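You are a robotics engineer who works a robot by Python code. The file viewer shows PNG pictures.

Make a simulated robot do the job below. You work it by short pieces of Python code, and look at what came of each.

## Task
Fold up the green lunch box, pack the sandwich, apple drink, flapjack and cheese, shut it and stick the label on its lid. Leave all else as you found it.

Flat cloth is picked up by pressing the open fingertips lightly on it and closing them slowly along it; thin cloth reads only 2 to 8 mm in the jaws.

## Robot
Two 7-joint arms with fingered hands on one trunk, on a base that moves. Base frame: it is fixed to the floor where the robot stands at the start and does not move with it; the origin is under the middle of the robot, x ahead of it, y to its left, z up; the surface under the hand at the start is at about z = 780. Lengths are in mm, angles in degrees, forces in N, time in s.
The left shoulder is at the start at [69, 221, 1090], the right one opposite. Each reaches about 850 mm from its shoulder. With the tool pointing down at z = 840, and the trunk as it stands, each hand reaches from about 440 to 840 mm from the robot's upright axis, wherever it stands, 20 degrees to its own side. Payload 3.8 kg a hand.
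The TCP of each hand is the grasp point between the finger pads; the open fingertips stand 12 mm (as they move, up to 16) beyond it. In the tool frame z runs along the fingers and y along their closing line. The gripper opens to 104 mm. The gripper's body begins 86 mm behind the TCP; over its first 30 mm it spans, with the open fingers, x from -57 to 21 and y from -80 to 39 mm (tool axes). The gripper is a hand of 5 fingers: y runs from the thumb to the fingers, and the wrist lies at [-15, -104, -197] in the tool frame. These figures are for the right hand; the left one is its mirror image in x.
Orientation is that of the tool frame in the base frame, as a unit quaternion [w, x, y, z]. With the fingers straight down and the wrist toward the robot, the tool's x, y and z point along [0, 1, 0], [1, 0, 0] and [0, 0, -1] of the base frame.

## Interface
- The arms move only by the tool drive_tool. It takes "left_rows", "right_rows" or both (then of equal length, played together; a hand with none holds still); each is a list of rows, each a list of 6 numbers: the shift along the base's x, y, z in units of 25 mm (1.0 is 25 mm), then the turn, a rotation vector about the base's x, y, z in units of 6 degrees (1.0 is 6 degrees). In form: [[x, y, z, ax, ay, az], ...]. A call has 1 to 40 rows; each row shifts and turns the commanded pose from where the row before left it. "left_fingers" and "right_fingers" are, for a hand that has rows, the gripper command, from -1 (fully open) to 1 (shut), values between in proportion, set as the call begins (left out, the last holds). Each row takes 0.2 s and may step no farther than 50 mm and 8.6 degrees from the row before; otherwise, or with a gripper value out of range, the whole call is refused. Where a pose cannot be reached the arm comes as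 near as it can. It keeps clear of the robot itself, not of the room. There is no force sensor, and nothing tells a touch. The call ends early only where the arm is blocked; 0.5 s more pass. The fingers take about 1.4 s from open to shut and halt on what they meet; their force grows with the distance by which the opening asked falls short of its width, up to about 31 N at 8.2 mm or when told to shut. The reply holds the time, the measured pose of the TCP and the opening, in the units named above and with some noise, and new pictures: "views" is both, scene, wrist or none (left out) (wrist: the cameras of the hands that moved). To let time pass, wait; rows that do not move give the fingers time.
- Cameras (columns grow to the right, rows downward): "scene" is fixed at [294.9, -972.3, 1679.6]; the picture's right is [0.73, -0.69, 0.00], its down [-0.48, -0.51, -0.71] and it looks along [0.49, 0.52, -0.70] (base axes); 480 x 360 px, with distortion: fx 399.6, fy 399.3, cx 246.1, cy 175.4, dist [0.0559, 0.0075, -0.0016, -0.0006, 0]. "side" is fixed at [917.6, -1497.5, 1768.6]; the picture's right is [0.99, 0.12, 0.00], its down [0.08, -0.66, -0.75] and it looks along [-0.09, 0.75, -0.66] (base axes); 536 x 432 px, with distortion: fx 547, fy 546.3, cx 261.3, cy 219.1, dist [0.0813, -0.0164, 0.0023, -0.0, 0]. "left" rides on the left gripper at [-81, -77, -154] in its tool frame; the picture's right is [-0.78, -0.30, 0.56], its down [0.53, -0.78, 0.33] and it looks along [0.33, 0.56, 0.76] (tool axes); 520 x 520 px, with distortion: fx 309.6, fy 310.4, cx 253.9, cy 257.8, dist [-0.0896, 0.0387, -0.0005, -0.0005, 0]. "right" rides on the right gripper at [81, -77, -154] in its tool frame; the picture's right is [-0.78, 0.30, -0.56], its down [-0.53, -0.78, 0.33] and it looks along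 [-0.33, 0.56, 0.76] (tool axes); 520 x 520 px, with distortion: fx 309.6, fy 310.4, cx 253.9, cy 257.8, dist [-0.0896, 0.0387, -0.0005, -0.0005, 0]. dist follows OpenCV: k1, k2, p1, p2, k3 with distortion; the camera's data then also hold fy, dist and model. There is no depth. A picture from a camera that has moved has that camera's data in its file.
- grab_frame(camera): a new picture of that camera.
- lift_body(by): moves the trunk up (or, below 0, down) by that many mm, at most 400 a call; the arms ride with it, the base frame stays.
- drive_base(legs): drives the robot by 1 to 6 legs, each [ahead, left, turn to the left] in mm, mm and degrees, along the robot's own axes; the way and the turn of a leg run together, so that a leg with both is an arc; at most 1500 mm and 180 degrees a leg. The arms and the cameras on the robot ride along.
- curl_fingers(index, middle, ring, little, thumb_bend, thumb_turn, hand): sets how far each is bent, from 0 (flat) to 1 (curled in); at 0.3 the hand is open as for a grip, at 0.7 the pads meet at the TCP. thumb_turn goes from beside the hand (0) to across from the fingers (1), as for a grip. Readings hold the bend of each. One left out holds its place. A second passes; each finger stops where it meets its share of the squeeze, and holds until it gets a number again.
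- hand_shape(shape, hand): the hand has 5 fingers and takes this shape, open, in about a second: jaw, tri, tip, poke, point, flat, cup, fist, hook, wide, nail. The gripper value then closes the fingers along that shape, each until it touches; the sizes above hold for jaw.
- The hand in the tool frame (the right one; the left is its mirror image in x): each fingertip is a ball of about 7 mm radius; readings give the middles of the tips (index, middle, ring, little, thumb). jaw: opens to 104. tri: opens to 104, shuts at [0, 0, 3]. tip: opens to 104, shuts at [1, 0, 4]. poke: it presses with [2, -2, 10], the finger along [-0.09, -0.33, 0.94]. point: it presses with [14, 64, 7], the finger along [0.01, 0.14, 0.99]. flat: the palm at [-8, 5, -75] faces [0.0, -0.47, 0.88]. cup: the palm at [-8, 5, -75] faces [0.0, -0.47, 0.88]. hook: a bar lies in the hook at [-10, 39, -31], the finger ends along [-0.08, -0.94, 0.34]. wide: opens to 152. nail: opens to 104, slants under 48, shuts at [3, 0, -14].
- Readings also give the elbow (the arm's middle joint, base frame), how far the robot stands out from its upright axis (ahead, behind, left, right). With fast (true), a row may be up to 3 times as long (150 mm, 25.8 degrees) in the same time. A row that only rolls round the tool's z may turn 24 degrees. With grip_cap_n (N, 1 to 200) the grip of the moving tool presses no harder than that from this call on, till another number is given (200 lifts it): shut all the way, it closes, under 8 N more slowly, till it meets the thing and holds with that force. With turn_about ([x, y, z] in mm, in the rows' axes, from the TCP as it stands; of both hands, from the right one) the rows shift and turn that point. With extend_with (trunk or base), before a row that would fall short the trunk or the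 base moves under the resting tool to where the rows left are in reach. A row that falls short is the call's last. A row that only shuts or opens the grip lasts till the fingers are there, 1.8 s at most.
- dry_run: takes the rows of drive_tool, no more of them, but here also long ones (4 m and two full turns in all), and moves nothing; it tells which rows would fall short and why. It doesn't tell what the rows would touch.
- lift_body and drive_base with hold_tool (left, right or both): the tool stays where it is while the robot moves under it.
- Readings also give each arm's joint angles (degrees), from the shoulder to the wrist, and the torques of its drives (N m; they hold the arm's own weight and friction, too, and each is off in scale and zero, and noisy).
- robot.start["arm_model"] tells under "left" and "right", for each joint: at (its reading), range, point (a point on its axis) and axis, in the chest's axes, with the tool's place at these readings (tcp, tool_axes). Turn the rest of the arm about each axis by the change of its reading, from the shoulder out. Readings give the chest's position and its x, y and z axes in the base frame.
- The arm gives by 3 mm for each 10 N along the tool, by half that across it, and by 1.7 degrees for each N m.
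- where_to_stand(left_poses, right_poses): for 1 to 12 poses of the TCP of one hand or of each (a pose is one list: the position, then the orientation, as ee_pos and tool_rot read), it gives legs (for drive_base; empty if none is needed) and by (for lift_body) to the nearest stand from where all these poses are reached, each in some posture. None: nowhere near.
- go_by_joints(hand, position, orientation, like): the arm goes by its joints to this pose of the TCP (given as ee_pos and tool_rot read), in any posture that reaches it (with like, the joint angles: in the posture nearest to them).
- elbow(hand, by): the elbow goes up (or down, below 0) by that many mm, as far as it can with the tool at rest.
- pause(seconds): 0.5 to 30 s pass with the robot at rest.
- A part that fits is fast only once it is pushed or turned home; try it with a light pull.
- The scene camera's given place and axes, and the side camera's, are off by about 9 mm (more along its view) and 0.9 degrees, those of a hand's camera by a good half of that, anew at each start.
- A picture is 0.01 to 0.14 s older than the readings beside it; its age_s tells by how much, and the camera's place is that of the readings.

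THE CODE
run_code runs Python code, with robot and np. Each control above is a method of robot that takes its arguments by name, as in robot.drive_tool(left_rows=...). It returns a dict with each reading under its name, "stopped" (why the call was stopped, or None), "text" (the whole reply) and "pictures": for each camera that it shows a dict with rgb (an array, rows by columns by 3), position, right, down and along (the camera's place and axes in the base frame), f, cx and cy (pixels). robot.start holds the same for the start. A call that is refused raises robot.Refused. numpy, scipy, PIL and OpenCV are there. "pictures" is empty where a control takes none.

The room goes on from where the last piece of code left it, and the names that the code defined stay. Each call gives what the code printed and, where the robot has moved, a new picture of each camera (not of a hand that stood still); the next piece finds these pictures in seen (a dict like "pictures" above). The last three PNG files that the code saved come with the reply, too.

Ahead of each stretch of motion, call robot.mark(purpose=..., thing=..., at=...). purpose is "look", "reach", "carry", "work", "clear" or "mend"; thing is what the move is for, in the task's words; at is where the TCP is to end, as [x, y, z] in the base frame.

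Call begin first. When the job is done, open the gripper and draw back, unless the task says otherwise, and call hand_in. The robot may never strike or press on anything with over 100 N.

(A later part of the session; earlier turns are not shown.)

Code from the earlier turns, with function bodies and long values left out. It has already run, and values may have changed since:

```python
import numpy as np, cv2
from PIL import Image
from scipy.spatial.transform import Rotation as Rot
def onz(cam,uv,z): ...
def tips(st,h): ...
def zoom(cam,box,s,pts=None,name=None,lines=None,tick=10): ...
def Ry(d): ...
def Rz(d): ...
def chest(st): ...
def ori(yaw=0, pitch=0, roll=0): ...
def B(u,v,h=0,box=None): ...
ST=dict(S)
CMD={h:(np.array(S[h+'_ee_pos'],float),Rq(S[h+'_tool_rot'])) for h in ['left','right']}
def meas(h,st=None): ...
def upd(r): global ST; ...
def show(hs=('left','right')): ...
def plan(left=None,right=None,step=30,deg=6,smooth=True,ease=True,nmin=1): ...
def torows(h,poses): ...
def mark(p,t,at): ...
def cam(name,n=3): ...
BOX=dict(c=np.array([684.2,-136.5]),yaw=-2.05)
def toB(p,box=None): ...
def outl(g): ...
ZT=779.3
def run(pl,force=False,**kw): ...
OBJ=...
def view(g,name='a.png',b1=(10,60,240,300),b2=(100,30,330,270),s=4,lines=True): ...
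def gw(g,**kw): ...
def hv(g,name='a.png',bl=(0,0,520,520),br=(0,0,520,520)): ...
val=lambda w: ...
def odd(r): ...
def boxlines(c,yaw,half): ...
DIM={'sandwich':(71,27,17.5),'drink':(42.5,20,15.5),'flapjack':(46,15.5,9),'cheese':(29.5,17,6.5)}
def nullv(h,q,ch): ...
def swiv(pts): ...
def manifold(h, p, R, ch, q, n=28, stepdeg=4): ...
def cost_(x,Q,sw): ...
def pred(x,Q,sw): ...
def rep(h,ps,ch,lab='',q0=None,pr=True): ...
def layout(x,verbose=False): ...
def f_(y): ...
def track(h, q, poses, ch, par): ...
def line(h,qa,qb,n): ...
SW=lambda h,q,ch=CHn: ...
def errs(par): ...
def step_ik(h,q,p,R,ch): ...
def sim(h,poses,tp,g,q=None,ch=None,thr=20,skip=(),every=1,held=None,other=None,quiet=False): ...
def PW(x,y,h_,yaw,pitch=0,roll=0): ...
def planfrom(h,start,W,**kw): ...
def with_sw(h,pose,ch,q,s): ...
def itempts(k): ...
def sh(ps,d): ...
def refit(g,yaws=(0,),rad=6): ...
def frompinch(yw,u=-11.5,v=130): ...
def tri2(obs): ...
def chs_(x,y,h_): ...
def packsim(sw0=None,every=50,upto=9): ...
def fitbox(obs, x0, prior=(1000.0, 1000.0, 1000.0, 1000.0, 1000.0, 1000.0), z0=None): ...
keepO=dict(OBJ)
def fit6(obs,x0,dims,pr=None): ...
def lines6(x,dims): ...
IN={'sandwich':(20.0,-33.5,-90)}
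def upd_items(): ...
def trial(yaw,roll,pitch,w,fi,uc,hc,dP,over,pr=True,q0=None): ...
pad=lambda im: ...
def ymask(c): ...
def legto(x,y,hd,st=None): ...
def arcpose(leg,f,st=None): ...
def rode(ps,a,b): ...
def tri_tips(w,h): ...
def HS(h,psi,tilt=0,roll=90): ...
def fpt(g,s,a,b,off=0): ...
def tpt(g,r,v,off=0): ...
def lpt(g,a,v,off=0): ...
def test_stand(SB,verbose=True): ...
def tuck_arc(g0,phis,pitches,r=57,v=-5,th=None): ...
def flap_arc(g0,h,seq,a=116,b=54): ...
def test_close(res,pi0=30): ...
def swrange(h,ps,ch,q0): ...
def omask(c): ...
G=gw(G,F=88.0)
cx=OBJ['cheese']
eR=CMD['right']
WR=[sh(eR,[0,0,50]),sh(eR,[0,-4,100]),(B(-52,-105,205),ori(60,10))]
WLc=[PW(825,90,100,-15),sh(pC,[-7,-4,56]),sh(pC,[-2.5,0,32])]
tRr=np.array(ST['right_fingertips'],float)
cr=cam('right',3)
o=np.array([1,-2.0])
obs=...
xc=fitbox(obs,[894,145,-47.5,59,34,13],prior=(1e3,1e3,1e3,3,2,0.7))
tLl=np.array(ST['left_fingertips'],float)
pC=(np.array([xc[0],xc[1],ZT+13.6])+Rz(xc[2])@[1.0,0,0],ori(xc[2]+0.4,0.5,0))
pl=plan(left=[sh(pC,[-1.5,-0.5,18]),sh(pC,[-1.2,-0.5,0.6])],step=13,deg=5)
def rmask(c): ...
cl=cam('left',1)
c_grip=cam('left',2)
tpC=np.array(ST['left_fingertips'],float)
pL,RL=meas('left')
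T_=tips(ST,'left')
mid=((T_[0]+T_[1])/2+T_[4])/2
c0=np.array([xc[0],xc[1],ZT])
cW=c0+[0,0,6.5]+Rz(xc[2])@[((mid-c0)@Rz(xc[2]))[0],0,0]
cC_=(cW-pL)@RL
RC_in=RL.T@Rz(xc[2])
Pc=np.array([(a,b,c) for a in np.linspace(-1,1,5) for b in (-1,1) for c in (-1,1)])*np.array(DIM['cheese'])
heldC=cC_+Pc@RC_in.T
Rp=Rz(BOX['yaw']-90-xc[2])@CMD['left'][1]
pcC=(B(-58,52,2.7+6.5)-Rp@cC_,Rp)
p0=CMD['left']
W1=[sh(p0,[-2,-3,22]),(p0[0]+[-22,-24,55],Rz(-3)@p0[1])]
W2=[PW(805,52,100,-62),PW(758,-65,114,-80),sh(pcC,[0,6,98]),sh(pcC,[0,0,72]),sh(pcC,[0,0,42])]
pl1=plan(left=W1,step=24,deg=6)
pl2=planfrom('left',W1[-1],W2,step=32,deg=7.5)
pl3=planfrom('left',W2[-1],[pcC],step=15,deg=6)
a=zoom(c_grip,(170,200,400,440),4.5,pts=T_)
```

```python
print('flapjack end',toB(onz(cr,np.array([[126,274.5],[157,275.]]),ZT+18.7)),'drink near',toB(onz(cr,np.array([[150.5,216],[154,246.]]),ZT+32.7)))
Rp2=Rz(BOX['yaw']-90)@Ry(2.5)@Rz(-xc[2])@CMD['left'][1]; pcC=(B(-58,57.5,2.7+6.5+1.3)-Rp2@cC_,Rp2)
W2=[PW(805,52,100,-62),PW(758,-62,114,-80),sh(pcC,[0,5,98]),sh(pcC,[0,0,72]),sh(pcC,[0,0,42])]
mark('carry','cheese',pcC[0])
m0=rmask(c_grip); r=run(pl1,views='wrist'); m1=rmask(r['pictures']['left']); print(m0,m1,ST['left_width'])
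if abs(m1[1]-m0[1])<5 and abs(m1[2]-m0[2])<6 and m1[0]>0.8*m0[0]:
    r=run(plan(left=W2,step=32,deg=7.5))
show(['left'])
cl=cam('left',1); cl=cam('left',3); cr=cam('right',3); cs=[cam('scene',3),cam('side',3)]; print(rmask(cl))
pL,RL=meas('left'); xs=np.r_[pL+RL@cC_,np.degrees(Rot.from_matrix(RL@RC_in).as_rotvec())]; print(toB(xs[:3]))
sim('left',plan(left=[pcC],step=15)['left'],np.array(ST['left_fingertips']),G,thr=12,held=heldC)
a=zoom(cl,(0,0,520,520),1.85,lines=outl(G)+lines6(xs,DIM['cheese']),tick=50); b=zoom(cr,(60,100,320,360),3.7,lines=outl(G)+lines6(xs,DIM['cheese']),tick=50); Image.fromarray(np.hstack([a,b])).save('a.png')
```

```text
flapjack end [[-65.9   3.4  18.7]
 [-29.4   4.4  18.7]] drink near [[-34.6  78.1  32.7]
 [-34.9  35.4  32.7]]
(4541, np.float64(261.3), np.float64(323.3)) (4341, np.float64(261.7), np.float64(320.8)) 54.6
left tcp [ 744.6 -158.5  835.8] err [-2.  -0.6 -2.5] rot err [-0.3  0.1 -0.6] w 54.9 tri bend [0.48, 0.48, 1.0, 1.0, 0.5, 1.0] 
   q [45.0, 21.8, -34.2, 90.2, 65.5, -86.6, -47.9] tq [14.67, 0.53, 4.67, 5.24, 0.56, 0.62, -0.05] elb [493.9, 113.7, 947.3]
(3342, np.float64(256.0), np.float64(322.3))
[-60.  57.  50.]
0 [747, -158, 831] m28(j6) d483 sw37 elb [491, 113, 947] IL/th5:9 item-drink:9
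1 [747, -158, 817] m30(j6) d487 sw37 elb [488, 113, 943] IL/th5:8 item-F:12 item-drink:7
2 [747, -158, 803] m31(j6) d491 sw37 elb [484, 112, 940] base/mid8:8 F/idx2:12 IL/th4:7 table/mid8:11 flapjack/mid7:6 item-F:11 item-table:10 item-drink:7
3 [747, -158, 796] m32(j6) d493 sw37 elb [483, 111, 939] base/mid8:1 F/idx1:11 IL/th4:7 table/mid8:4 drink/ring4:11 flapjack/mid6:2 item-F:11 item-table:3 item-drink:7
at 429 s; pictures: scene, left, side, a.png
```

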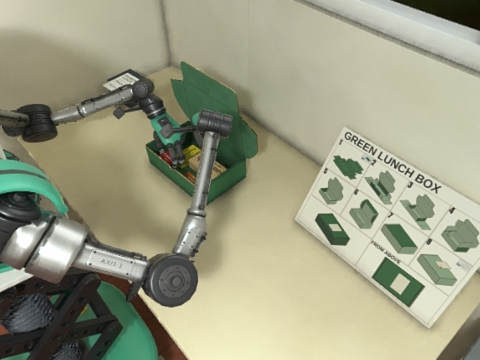

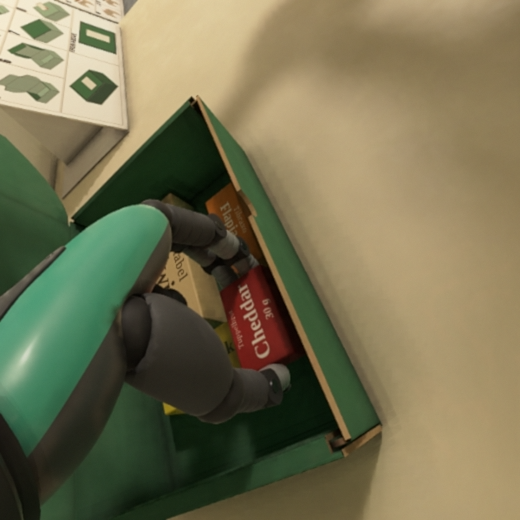

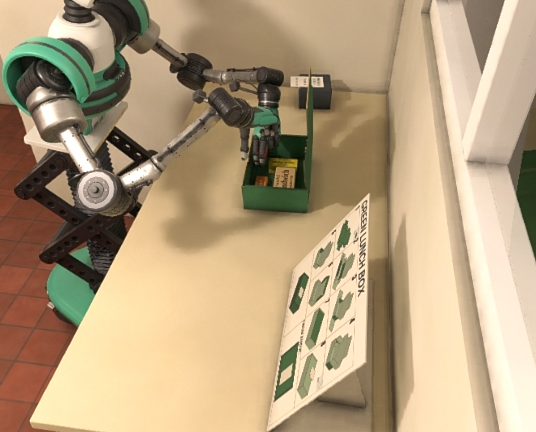

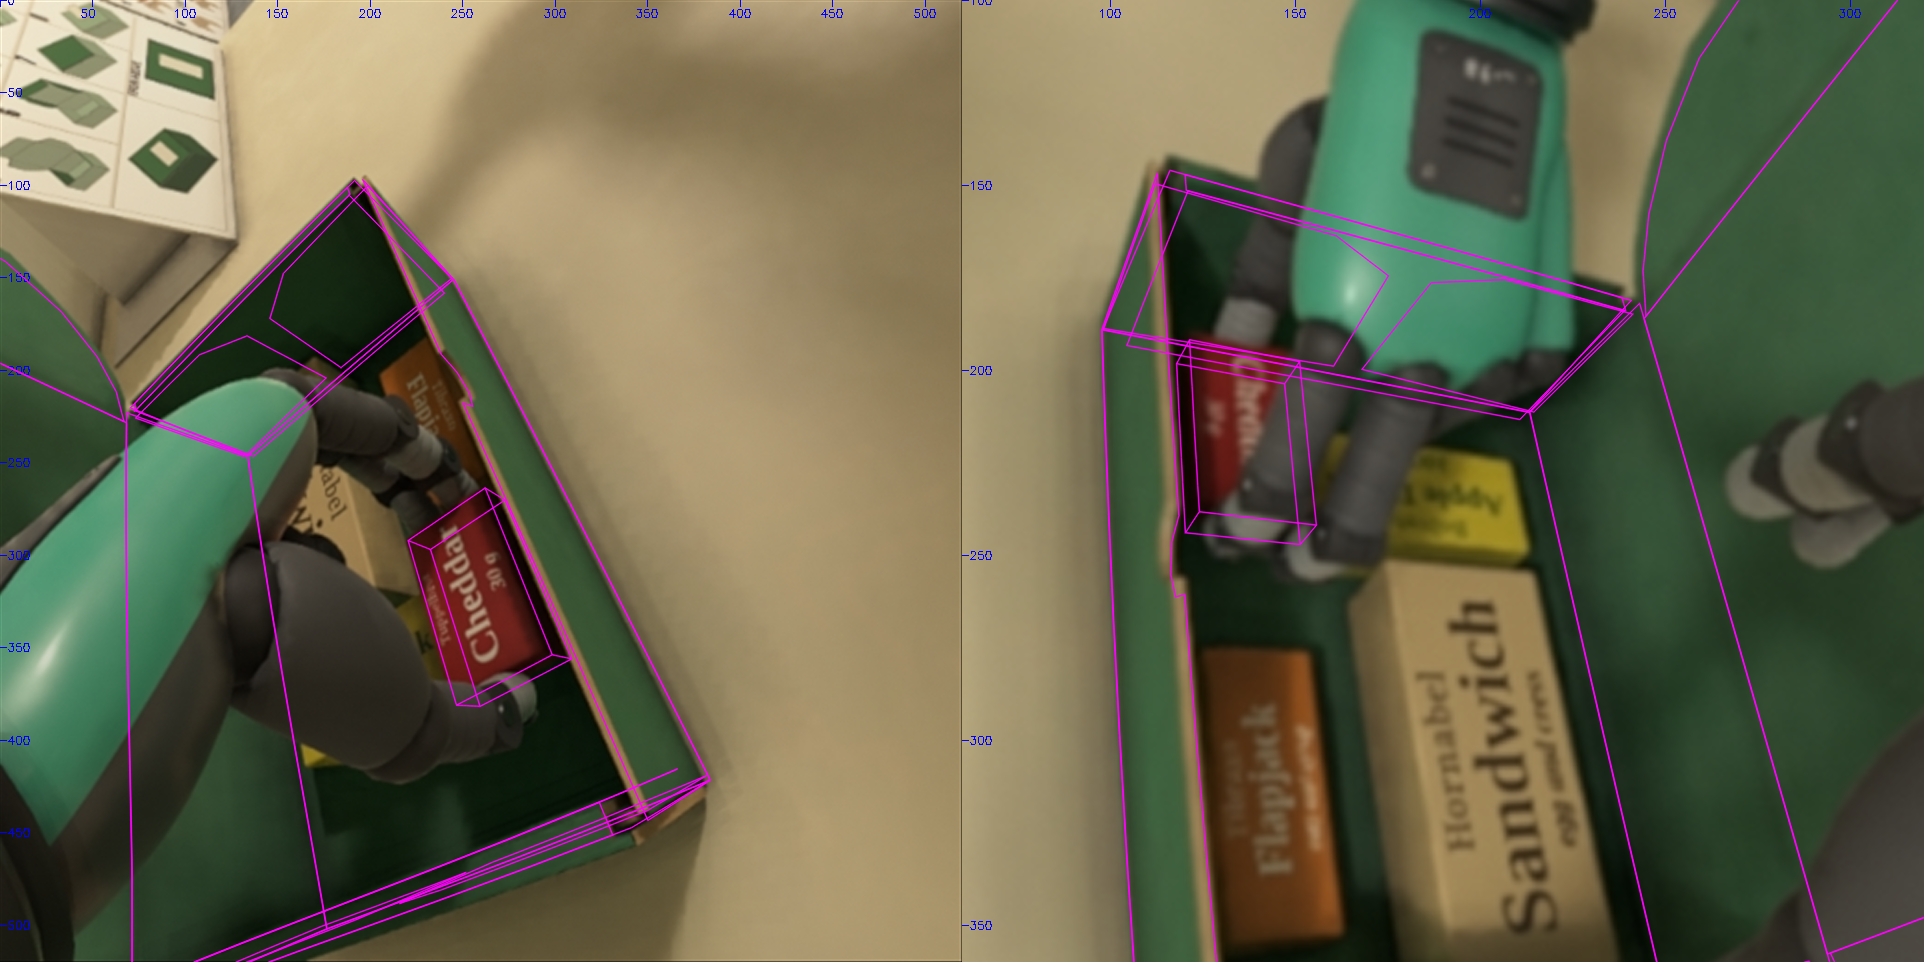

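```python
pc2=sh(pcC,[2.5,3.0,2.2])
r=run(plan(left=[pc2],step=14,deg=6)); show(['left']); print(np.round(toB(tips(ST,'left')),1))
mark('clear','cheese',pc2[0])
r=run({'left':[CMD['left']]},left_fingers=val(66)); show(['left'])
cl=cam('left',1); cl=cam('left',3); cr=cam('right',3)
pL,RL=meas('left'); xs=np.r_[pL+RL@cC_,np.degrees(Rot.from_matrix(RL@RC_in).as_rotvec())]; print(toB(xs[:3]),np.round(toB(tips(ST,'left')),1))
a=zoom(cl,(0,0,520,520),1.85,lines=outl(G),tick=50); b=zoom(cr,(60,100,320,360),3.7,tick=50); Image.fromarray(np.hstack([a,b])).save('a.png')
```

```text
left tcp [ 746.2 -154.3  796.8] err [-2.9  0.6 -1.7] rot err [-0.3  0.1 -0.6] w 54.9 tri bend [0.48, 0.48, 1.0, 1.0, 0.5, 1.0] 
   q [42.6, 21.6, -35.1, 86.7, 64.6, -82.8, -51.8] tq [15.18, -0.61, 4.98, 5.49, 0.58, 0.53, -0.06] elb [484.3, 113.0, 939.9]
[[-65.4  25.   12.2]
 [-49.2  25.5  11.7]
 [-32.2  63.9  83. ]
 [-20.2  64.   87.6]
 [-57.5  95.6  16.2]]
left tcp [ 747.4 -155.5  798.1] err [-1.7 -0.6 -0.4] rot err [-0.3  0.1 -0.6] w 66.1 tri bend [0.44, 0.45, 0.96, 0.98, 0.45, 0.99] 
   q [42.7, 21.6, -35.1, 86.7, 64.5, -82.8, -51.8] tq [14.57, 0.08, 4.52, 5.39, 0.64, 0.44, 0.01] elb [484.3, 113.0, 939.9]
[-57.1  59.9  12.3] [[-65.9  20.3  13.4]
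 [-48.6  19.4  14.1]
 [-31.6  64.5  75.7]
 [-19.5  65.2  84.2]
 [-55.5 100.4  17. ]]
at 432 s; pictures: scene, left, side, a.png
```

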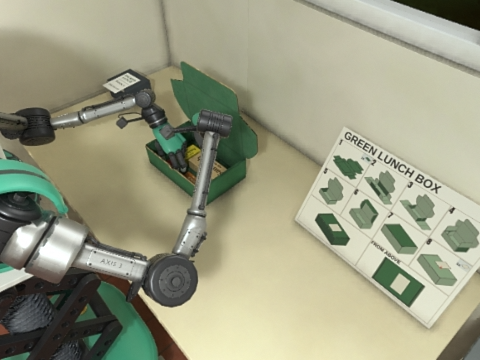

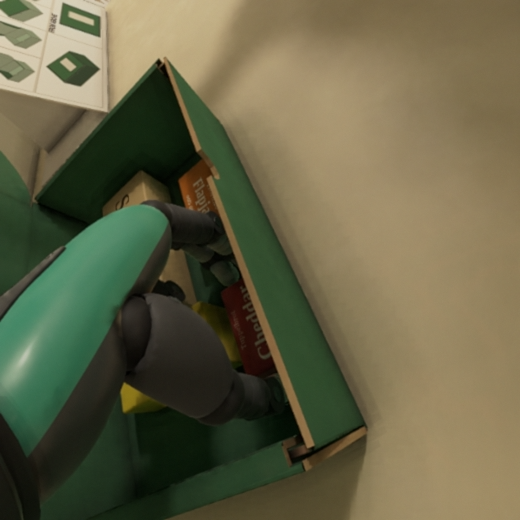

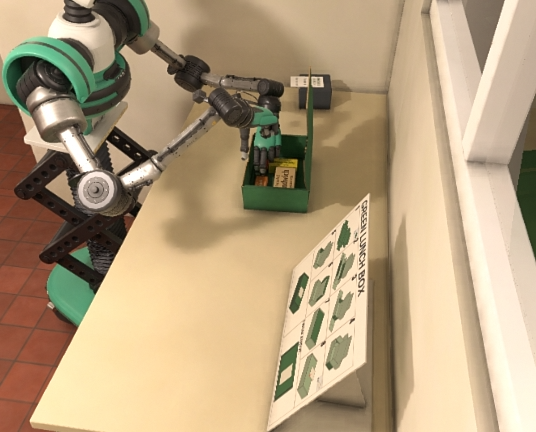

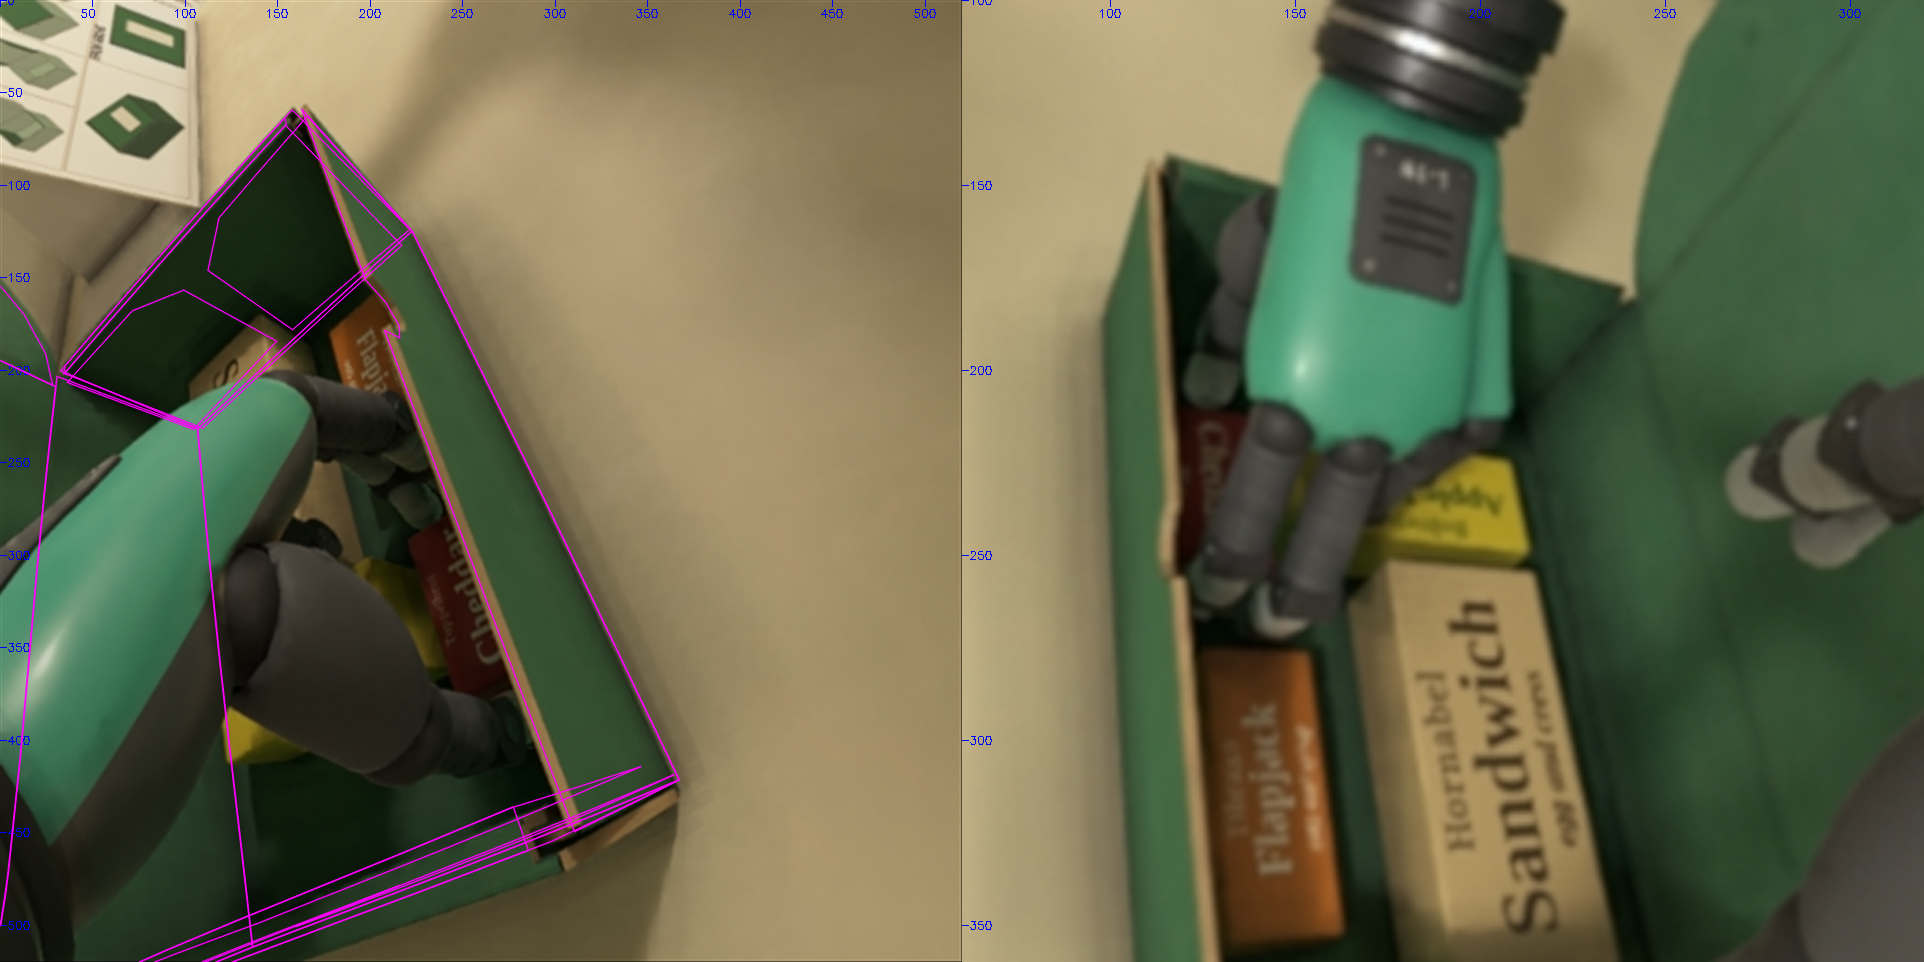

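```python
IN['cheese']=(-57,59,-90); IN['flapjack']=(-49,-42,90); DIM['flapjack']=(46,16.5,8); upd_items()
def tri_tips(w,h):
    y=w/2+7.5; z=3.8; t=np.array([[-8.8,y,z],[8.6,y,z],[25.4,-7.5,-55],[36.5,-8,-61],[0,-y-0.5,3.0]])
    return t*([1,1,1] if h=='left' else [-1,1,1])
ch=chest(ST)
phis=np.array([0,6,14,24,35,46,57,68,79,90,101,112,122,131.]); pis=np.interp(phis,[0,35,131],[24,40,93]); ths=np.interp(phis,[0,14,60,131],[G['lid'],G['lid']+2,G['lid'],-1])
ta,gsT=tuck_arc(G,phis,pis,r=57,v=0,th=ths)
WRt=[(B(-15,-55,285),ori(30,18)),(ta[0][0]+[-18,-6,44],ori(BOX['yaw']+5,24)),(ta[0][0]+[-1,0,27],ta[0][1])]
seqF=[(d,G['lid'],np.interp(d,[0,100],[60,27]),5) for d in np.linspace(0,100,8)]
faL,gsL=flap_arc(G,'left',seqF); preL=(faL[0][0]+Rz(BOX['yaw'])@[-8,44,0],faL[0][1]); eL=CMD['left']
WLf=[sh(eL,[0,-2,50]),sh(eL,[0,-2,98]),(B(-45,130,160),HS('left',72,55,90)),(B(15,215,190),HS('left',62,18,90)),preL]
plL_=plan(left=WLf,step=32,deg=7.5)['left']; plR_=plan(right=WRt,step=28,deg=6)['right']; n=len(plL_); print(n,len(plR_))
plR_=[CMD['right']]*3+plR_; plR_=plR_+[plR_[-1]]*(n-len(plR_))
q=sim('left',plL_,tri_tips(66,'left'),G,thr=12,every=4,other=('right',plR_,tri_tips(60,'right')),skip=('table','base'))
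qr=sim('right',plR_,[tri_tips(max(40,102-15*i),'right') for i in range(n)],G,thr=20,every=4)
qr=sim('right',ta,tri_tips(2,'right'),gsT,q=qr,thr=15,every=3,skip=('tuck',),other=('left',preL,tri_tips(66,'left')))
```

```text
26 12
0 [749, -156, 814] m30(j6) d490 sw37 elb [488, 113, 944] SL/th5:10 IL/th5:3 flapjack/idx8:11 cheese/mid8:11
1 [749, -157, 846] m27(j6) d482 sw37 elb [496, 113, 952] IL/th6:9
4 [749, -156, 905] m25(j6) d460 sw35 elb [501, 118, 958] 
8 [750, -146, 919] m32(j6) d416 sw31 elb [464, 133, 933] 
12 [752, -125, 926] m25(j4) d371 sw27 elb [422, 135, 907] 
16 [755, -97, 934] m17(j4) d335 sw21 elb [390, 115, 887] 
20 [773, -44, 953] m15(j4) d324 sw14 elb [341, 98, 870] 
24 [851, 11, 974] m30(j2) d408 sw6 elb [358, 73, 868] 
25 [870, 13, 975] m29(j2) d427 sw5 elb [370, 70, 871] 
0 [757, -320, 984] m37(j6) d425 sw47 elb [452, -592, 1002] 
4 [761, -308, 1005] m34(j4) d408 sw47 elb [455, -591, 1003] 
8 [791, -270, 1062] m30(j4) d392 sw46 elb [490, -559, 1015] 
12 [848, -222, 1126] m27(j6) d442 sw47 elb [546, -485, 1060] 
14 [873, -211, 1111] m27(j6) d468 sw49 elb [552, -461, 1063] tuck/th8:16
15 [873, -211, 1111] m27(j6) d468 sw49 elb [552, -461, 1063] tuck/th8:16
16 [873, -211, 1111] m27(j6) d468 sw49 elb [552, -461, 1063] tuck/th8:16
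17 [873, -211, 1111] m27(j6) d468 sw49 elb [552, -461, 1063] tuck/th8:16
18 [873, -211, 1111] m27(j6) d468 sw49 elb [552, -461, 1063] tuck/th8:16
19 [873, -211, 1111] m27(j6) d468 sw49 elb [552, -461, 1063] tuck/th8:16
20 [873, -211, 1111] m27(j6) d468 sw49 elb [552, -461, 1063] tuck/th8:16
21 [873, -211, 1111] m27(j6) d468 sw49 elb [552, -461, 1063] tuck/th8:16
22 [873, -211, 1111] m27(j6) d468 sw49 elb [552, -461, 1063] tuck/th8:16
23 [873, -211, 1111] m27(j6) d468 sw49 elb [552, -461, 1063] tuck/th8:16
24 [873, -211, 1111] m27(j6) d468 sw49 elb [552, -461, 1063] tuck/th8:16
25 [873, -211, 1111] m27(j6) d468 sw49 elb [552, -461, 1063] tuck/th8:16
0 [874, -211, 1084] m29(j6) d464 sw49 elb [546, -466, 1049] 
3 [845, -212, 1075] m32(j6) d411 sw51 elb [525, -494, 1018] 
6 [828, -212, 1053] m28(j4) d380 sw54 elb [490, -521, 983] 
9 [833, -212, 1025] m35(j4) d412 sw54 elb [465, -526, 958] 
12 [853, -212, 997] m44(j2) d486 sw58 elb [470, -502, 951] 
13 [860, -211, 991] m41(j2) d512 sw60 elb [477, -488, 952] F/wrist:0
at 432 s; pictures: none, as the robot has not moved
```

```python
mark('reach','green lunch box',ta[0][0])
plR_=plan(right=WRt,step=16,deg=3.5)['right']; print(len(plR_)); plR_=[CMD['right']]*max(0,n-len(plR_))+plR_
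r=run({'left':plL_,'right':plR_},right_fingers=val(42)); show()
cl=cam('left',1); cl=cam('left',3); cr=cam('right',3); cs=[cam('scene',3),cam('side',3)]
hv(G,'a.png'); view(G,'b.png',b1=(110,30,310,230),b2=(190,40,390,240),s=4.5)
```

```text
19
left tcp [866.2  14.1 979. ] err [-3.6  1.6  3.9] rot err [ 0.3 -0.3  0. ] w 66.1 tri bend [0.44, 0.45, 0.95, 0.96, 0.45, 0.99] 
   q [13.8, 13.1, 10.3, 106.1, 57.2, -36.9, 46.6] tq [9.77, 3.02, 1.75, 6.97, 0.42, 0.86, -0.04] elb [362.6, 101.9, 875.4]
right tcp [ 876.7 -212.2 1110. ] err [ 3.3 -1.2 -1.1] rot err [ 0.4 -0.6 -0.3] w 42.9 tri bend [0.54, 0.54, 0.95, 0.96, 0.53, 1.0] 
   q [75.4, 11.5, -47.4, 93.9, 14.9, -86.8, 45.4] tq [16.84, -1.41, 6.7, 3.43, -0.85, 0.91, 0.02] elb [553.0, -461.5, 1060.7]
at 437 s; pictures: scene, right, left, side, a.png, b.png
```

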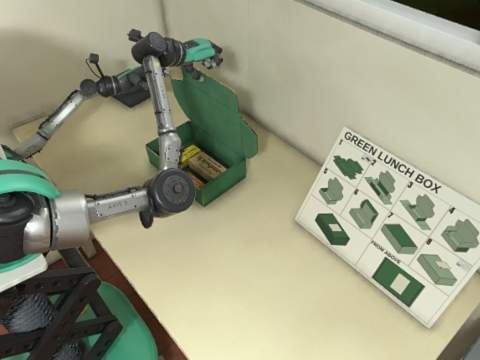

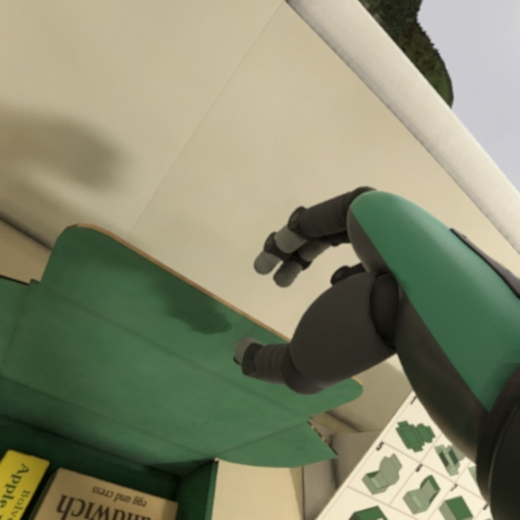

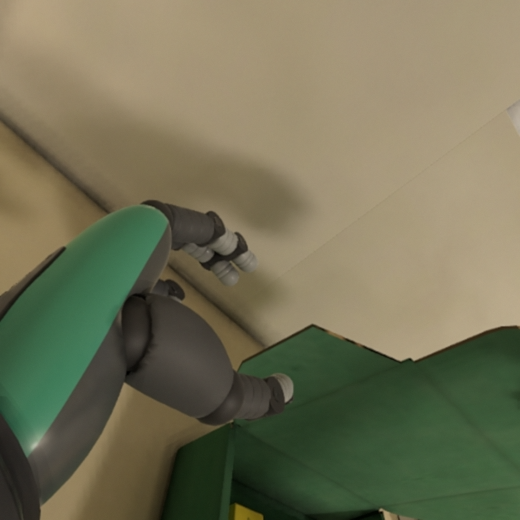

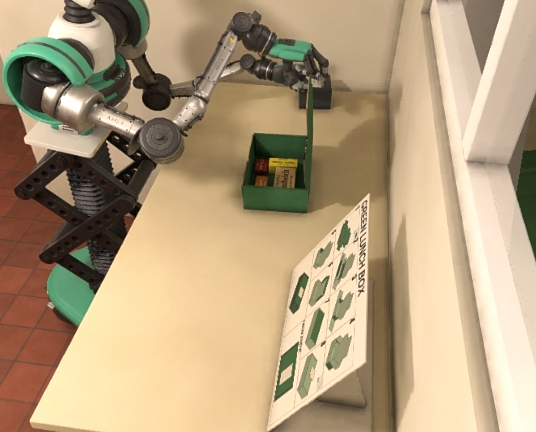

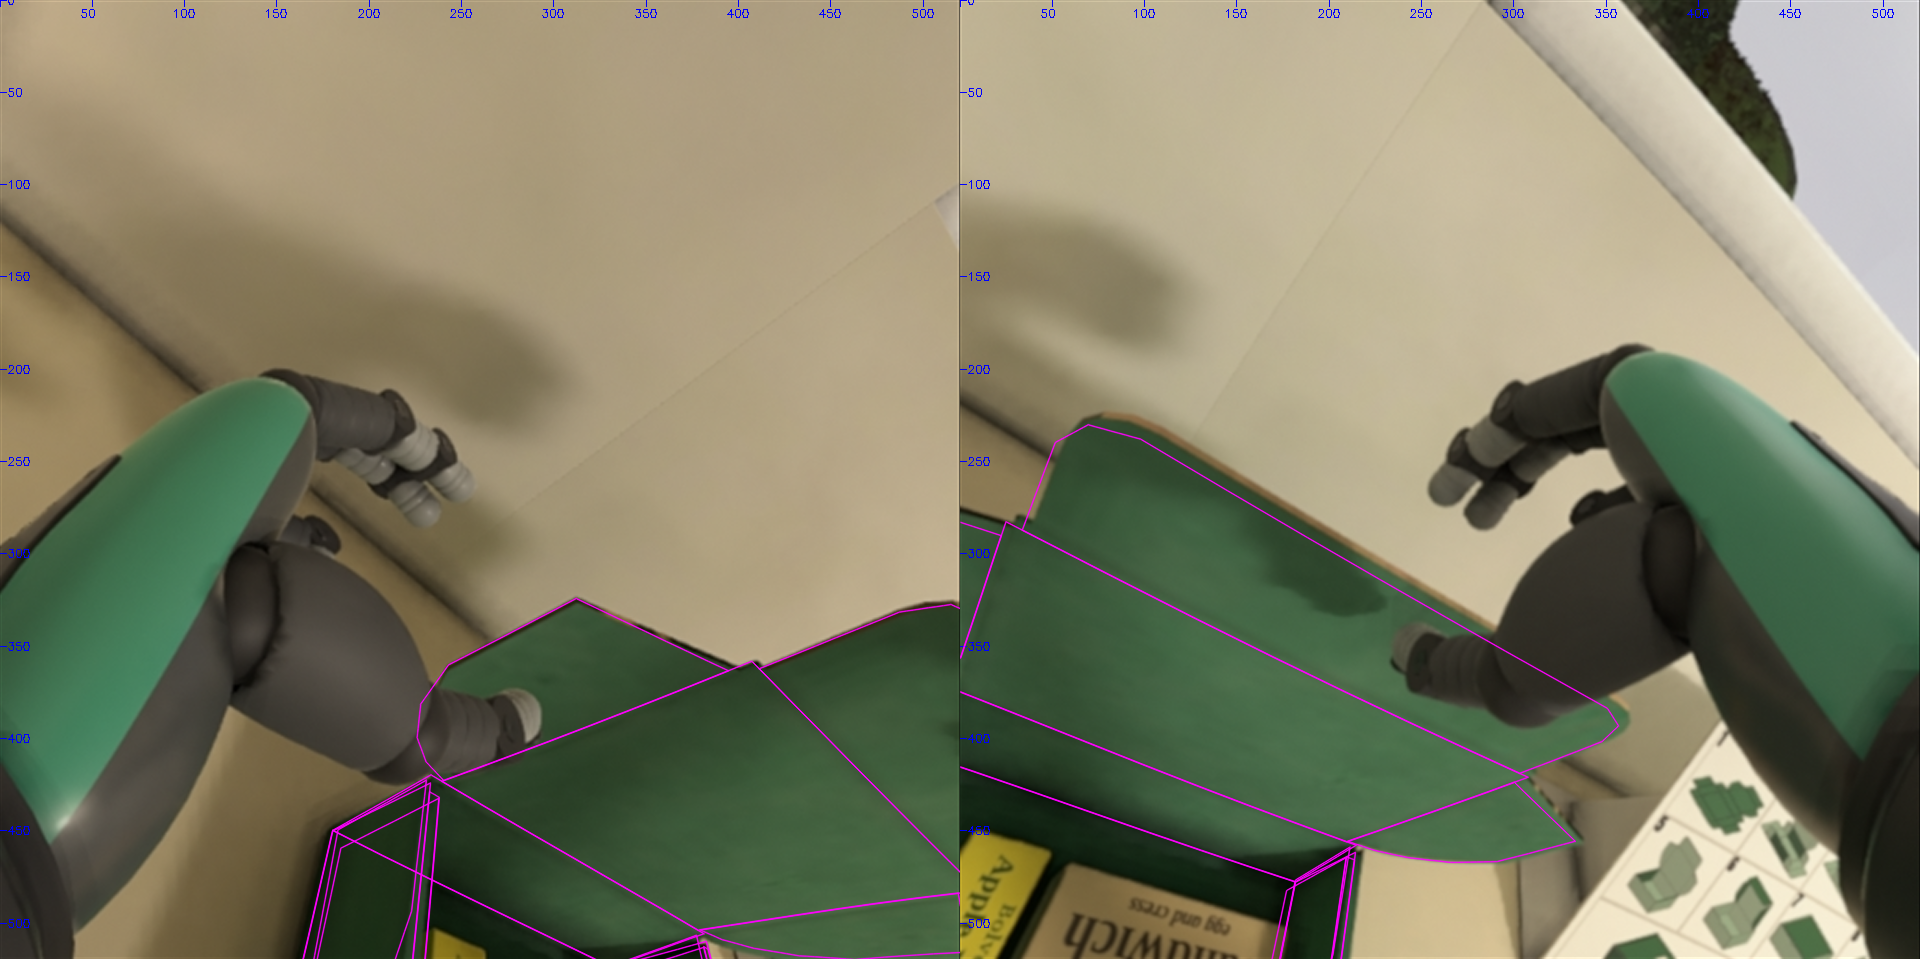

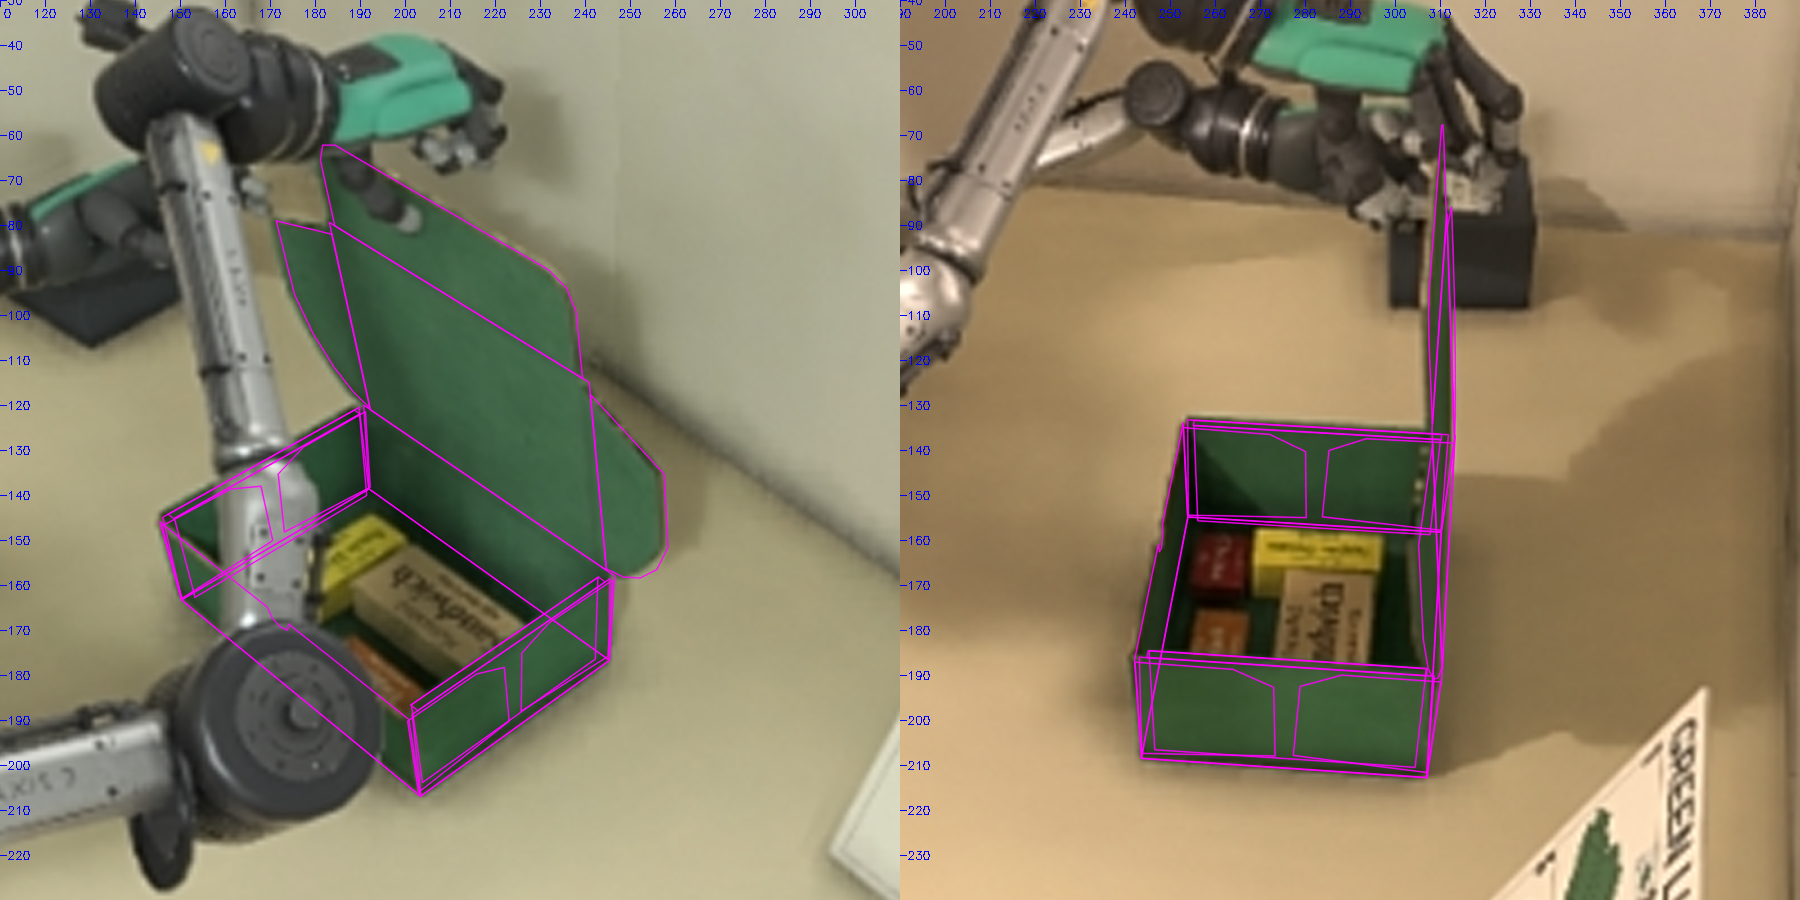

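```python
pis=np.interp(phis,[0,35,131],[24,40,87]); ths=np.interp(phis,[0,14,60,131],[G['lid'],G['lid']+2,G['lid'],1])
ta,gsT=tuck_arc(G,phis,pis,r=57,v=0,th=ths); eT=np.array([-1.0,1,1.5]); ta=[sh(p,eT) for p in ta]
r=run(plan(right=[ta[0]],step=14,deg=5)); 
r=run({'right':[CMD['right']]},right_fingers=1,grip_cap_n=8); show(['right']); print(ST['right_fingertips'])
cr=cam('right',1); cr=cam('right',3); cl=cam('left',3); cs=[cam('scene',3),cam('side',3)]
hv(G,'a.png'); view(G,'b.png',b1=(150,30,280,160),b2=(250,40,380,170),s=7)
```

```text
right tcp [ 875.3 -209.8 1084.4] err [ 1.9  0.2 -1.2] rot err [ 0.5 -0.4 -0.3] w 0.0 tri bend [0.68, 0.71, 0.99, 1.0, 0.69, 1.0] 
   q [72.3, 12.4, -48.5, 95.2, 13.0, -85.2, 46.7] tq [17.85, -2.45, 6.95, 3.13, -0.92, 0.85, -0.02] elb [550.2, -465.4, 1047.6]
[[10.5, 4.3, 5.0], [-9.5, 4.2, 3.0], [-25.3, -6.8, -61.8], [-36.5, -6.4, -66.5], [-1.6, -9.9, 3.0]]
at 441 s; pictures: scene, right, side, a.png, b.png
```

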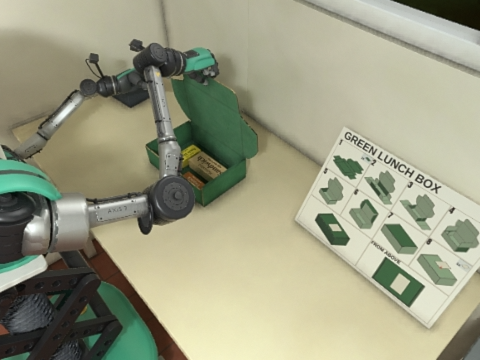

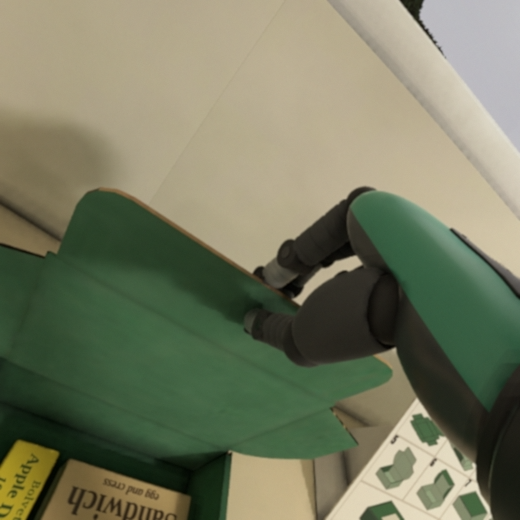

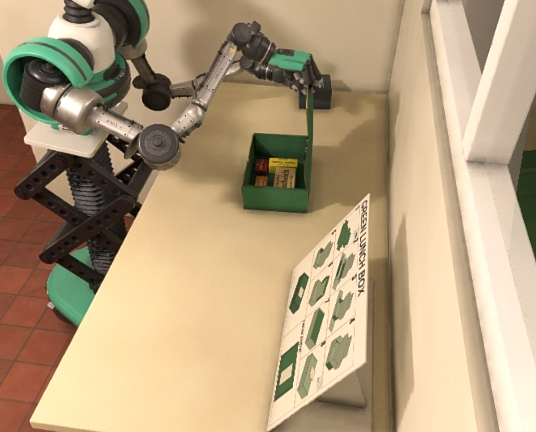

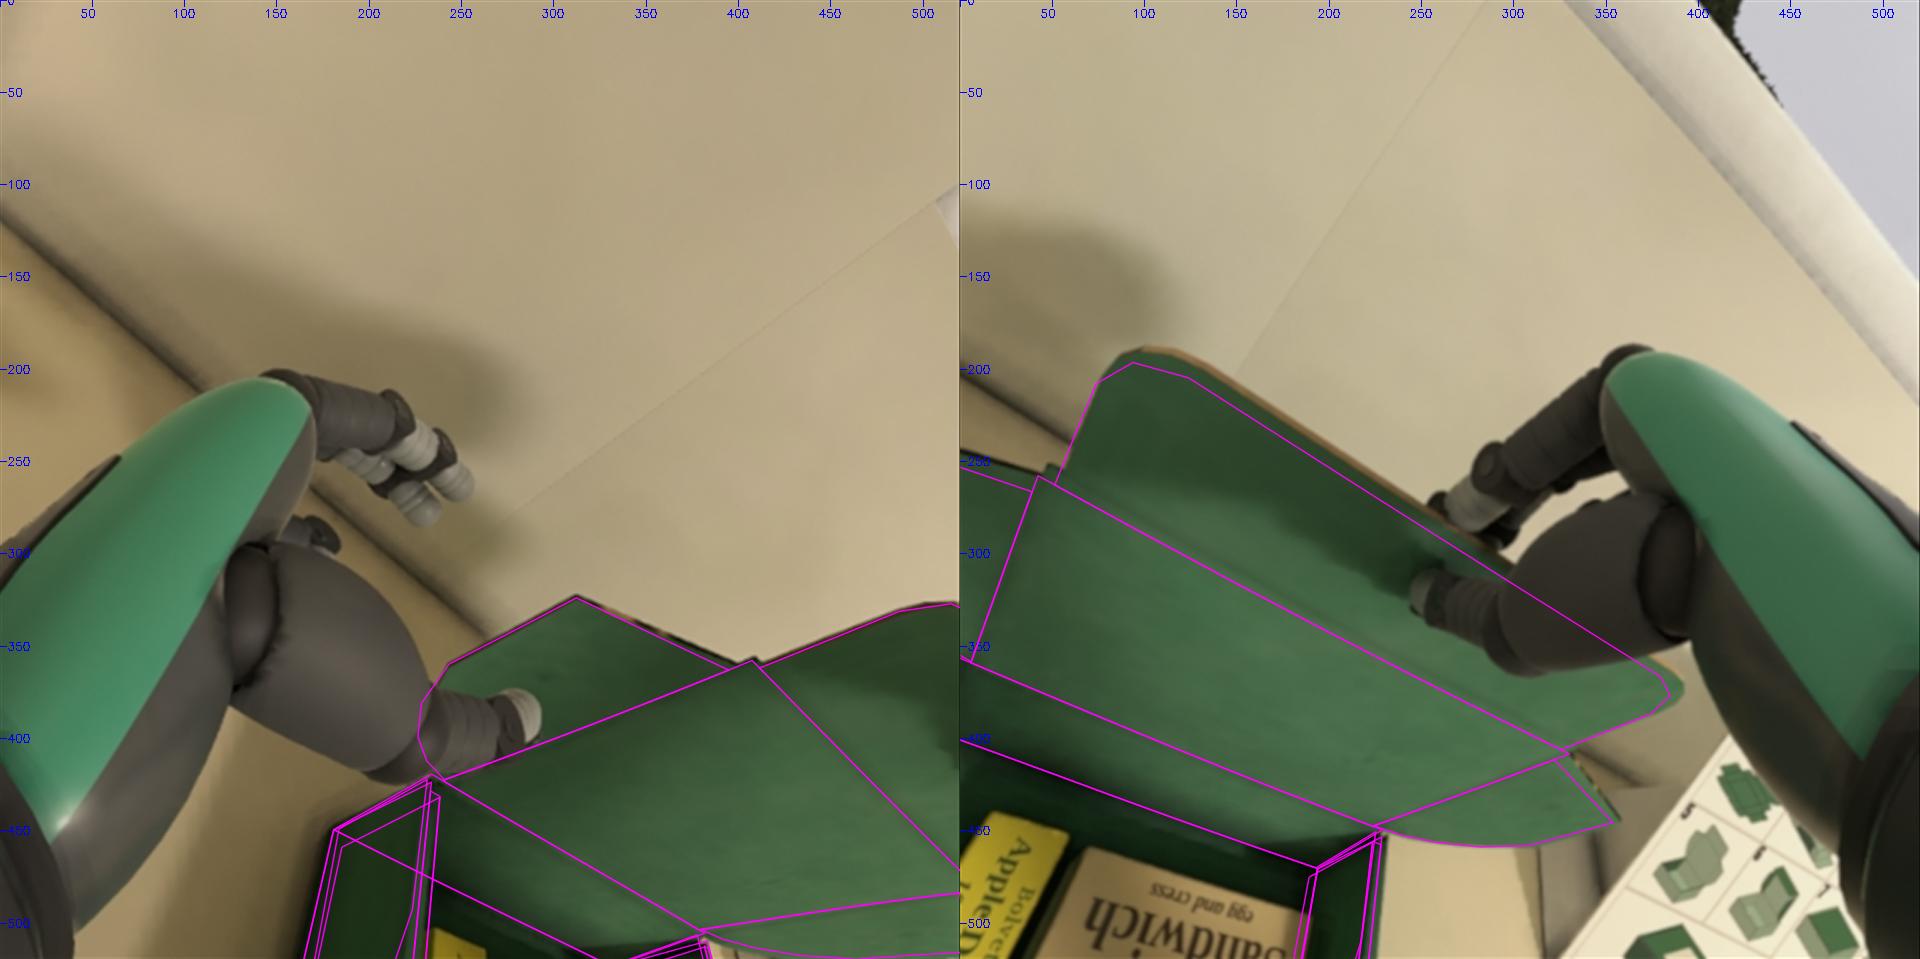

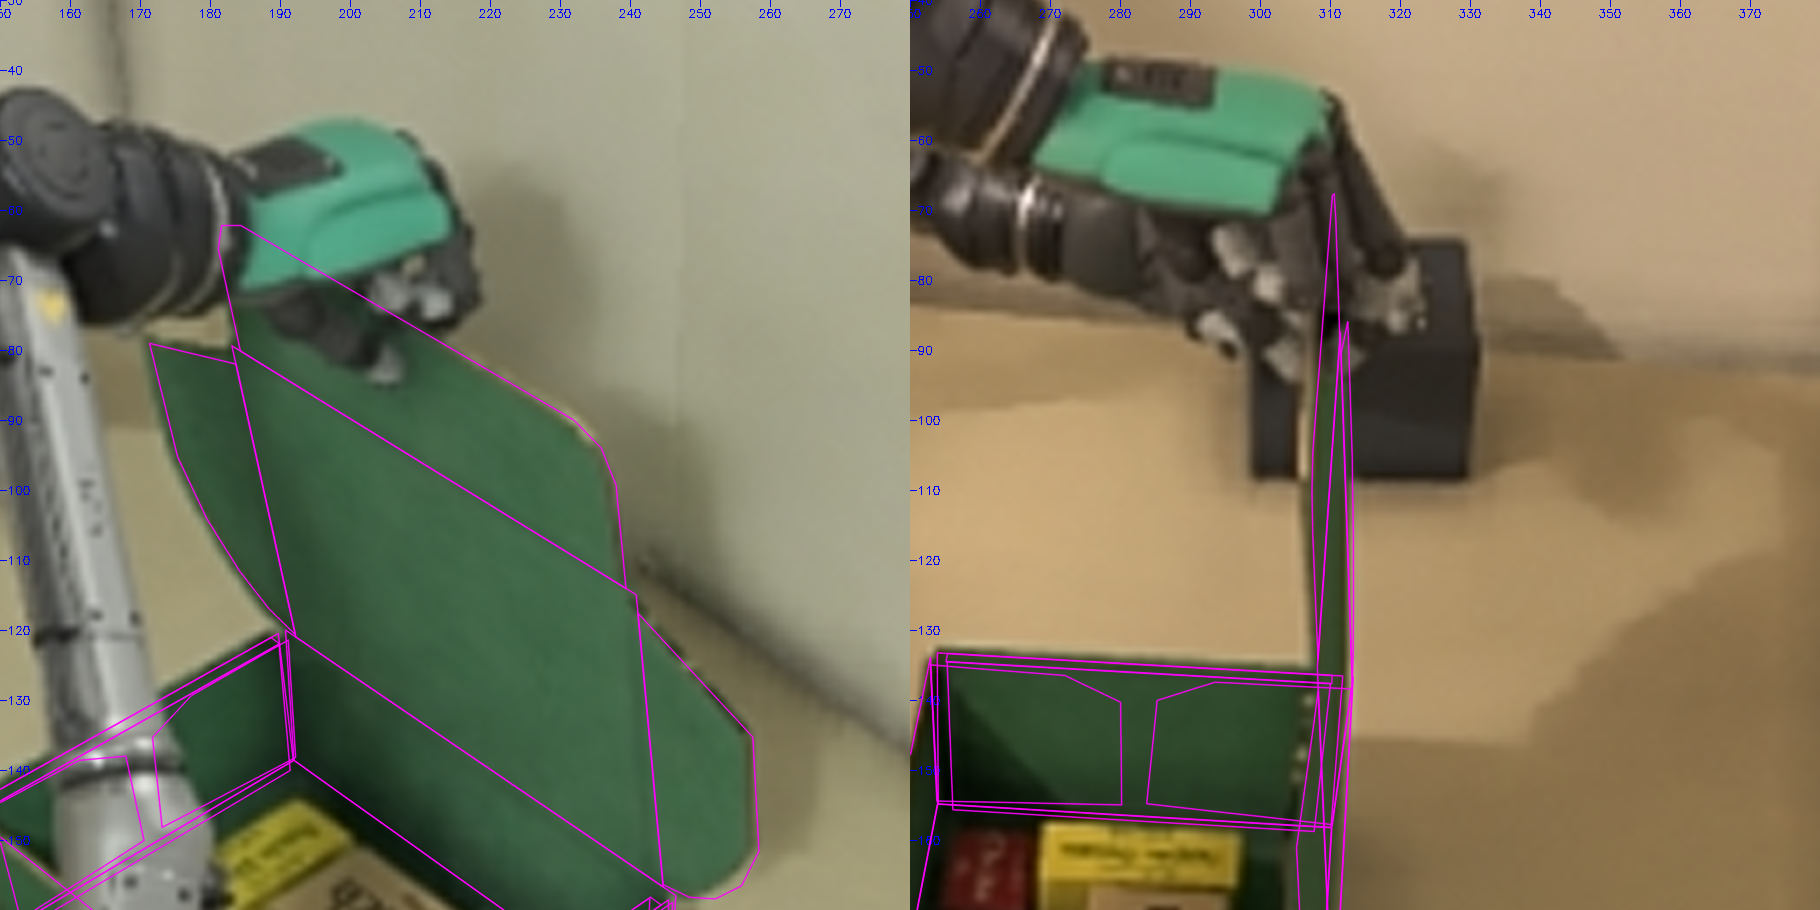

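```python
phis=np.array([0,5,12,20,29,38,47,56,66,77,88,99,110,121,131.]); pis=np.interp(phis,[0,20,56,131],[24,42,56,87]); ths=np.interp(phis,[0,12,56,131],[G['lid'],G['lid']+3,G['lid'],1])
ta,gsT=tuck_arc(G,phis,pis,r=57,v=0,th=ths); ta=[sh(p,eT) for p in ta]
print(np.round(np.array(torows('right',ta[1:])),2))
mark('work','green lunch box',ta[-1][0])
r=run({'right':ta[1:8]},grip_cap_n=20,right_fingers=1); show(['right']); print(ST['right_fingertips'])
cr=cam('right',1); cr=cam('right',3); cl=cam('left',3); cs=[cam('scene',3),cam('side',3)]
hv(gsT[7],'a.png'); view(gsT[7],'b.png',b1=(130,40,290,200),b2=(220,50,380,210),s=5.6)
```

```text
[[-0.4 -0.  -0.1  0.  -0.8  0. ]
 [-0.6 -0.  -0.1  0.  -1.1 -0. ]
 [-0.2 -0.  -0.1  0.  -1.2  0. ]
 [-0.2 -0.  -0.2  0.  -0.6 -0. ]
 [-0.2 -0.  -0.2  0.  -0.6  0. ]
 [-0.1 -0.  -0.2  0.  -0.6 -0. ]
 [-0.1 -0.  -0.3  0.  -0.6 -0. ]
 [-0.  -0.  -0.3  0.  -0.7  0. ]
 [ 0.   0.  -0.4  0.  -0.8  0. ]
 [ 0.1  0.  -0.4  0.  -0.8  0. ]
 [ 0.2  0.  -0.4  0.  -0.8 -0. ]
 [ 0.2  0.  -0.4  0.  -0.8  0. ]
 [ 0.3  0.  -0.4  0.  -0.8 -0. ]
 [ 0.3  0.  -0.3  0.  -0.7  0. ]]
right tcp [ 825.7 -211.6 1061.2] err [-1.9 -0.2  6.3] rot err [ 0.5 -1.3  0.1] w 0.0 tri bend [0.69, 0.71, 1.0, 1.0, 0.69, 1.0] 
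   q [55.2, 25.5, -61.3, 116.2, -29.5, -70.1, 69.6] tq [6.32, 2.22, 2.94, -0.91, 1.18, -0.92, -0.18] elb [486.3, -522.9, 976.9]
[[7.2, 4.8, 4.7], [-7.6, 5.4, 2.7], [-25.3, -3.5, -65.3], [-36.5, -6.0, -69.8], [0.2, -6.0, 1.9]]
at 443 s; pictures: scene, right, side, a.png, b.png
```

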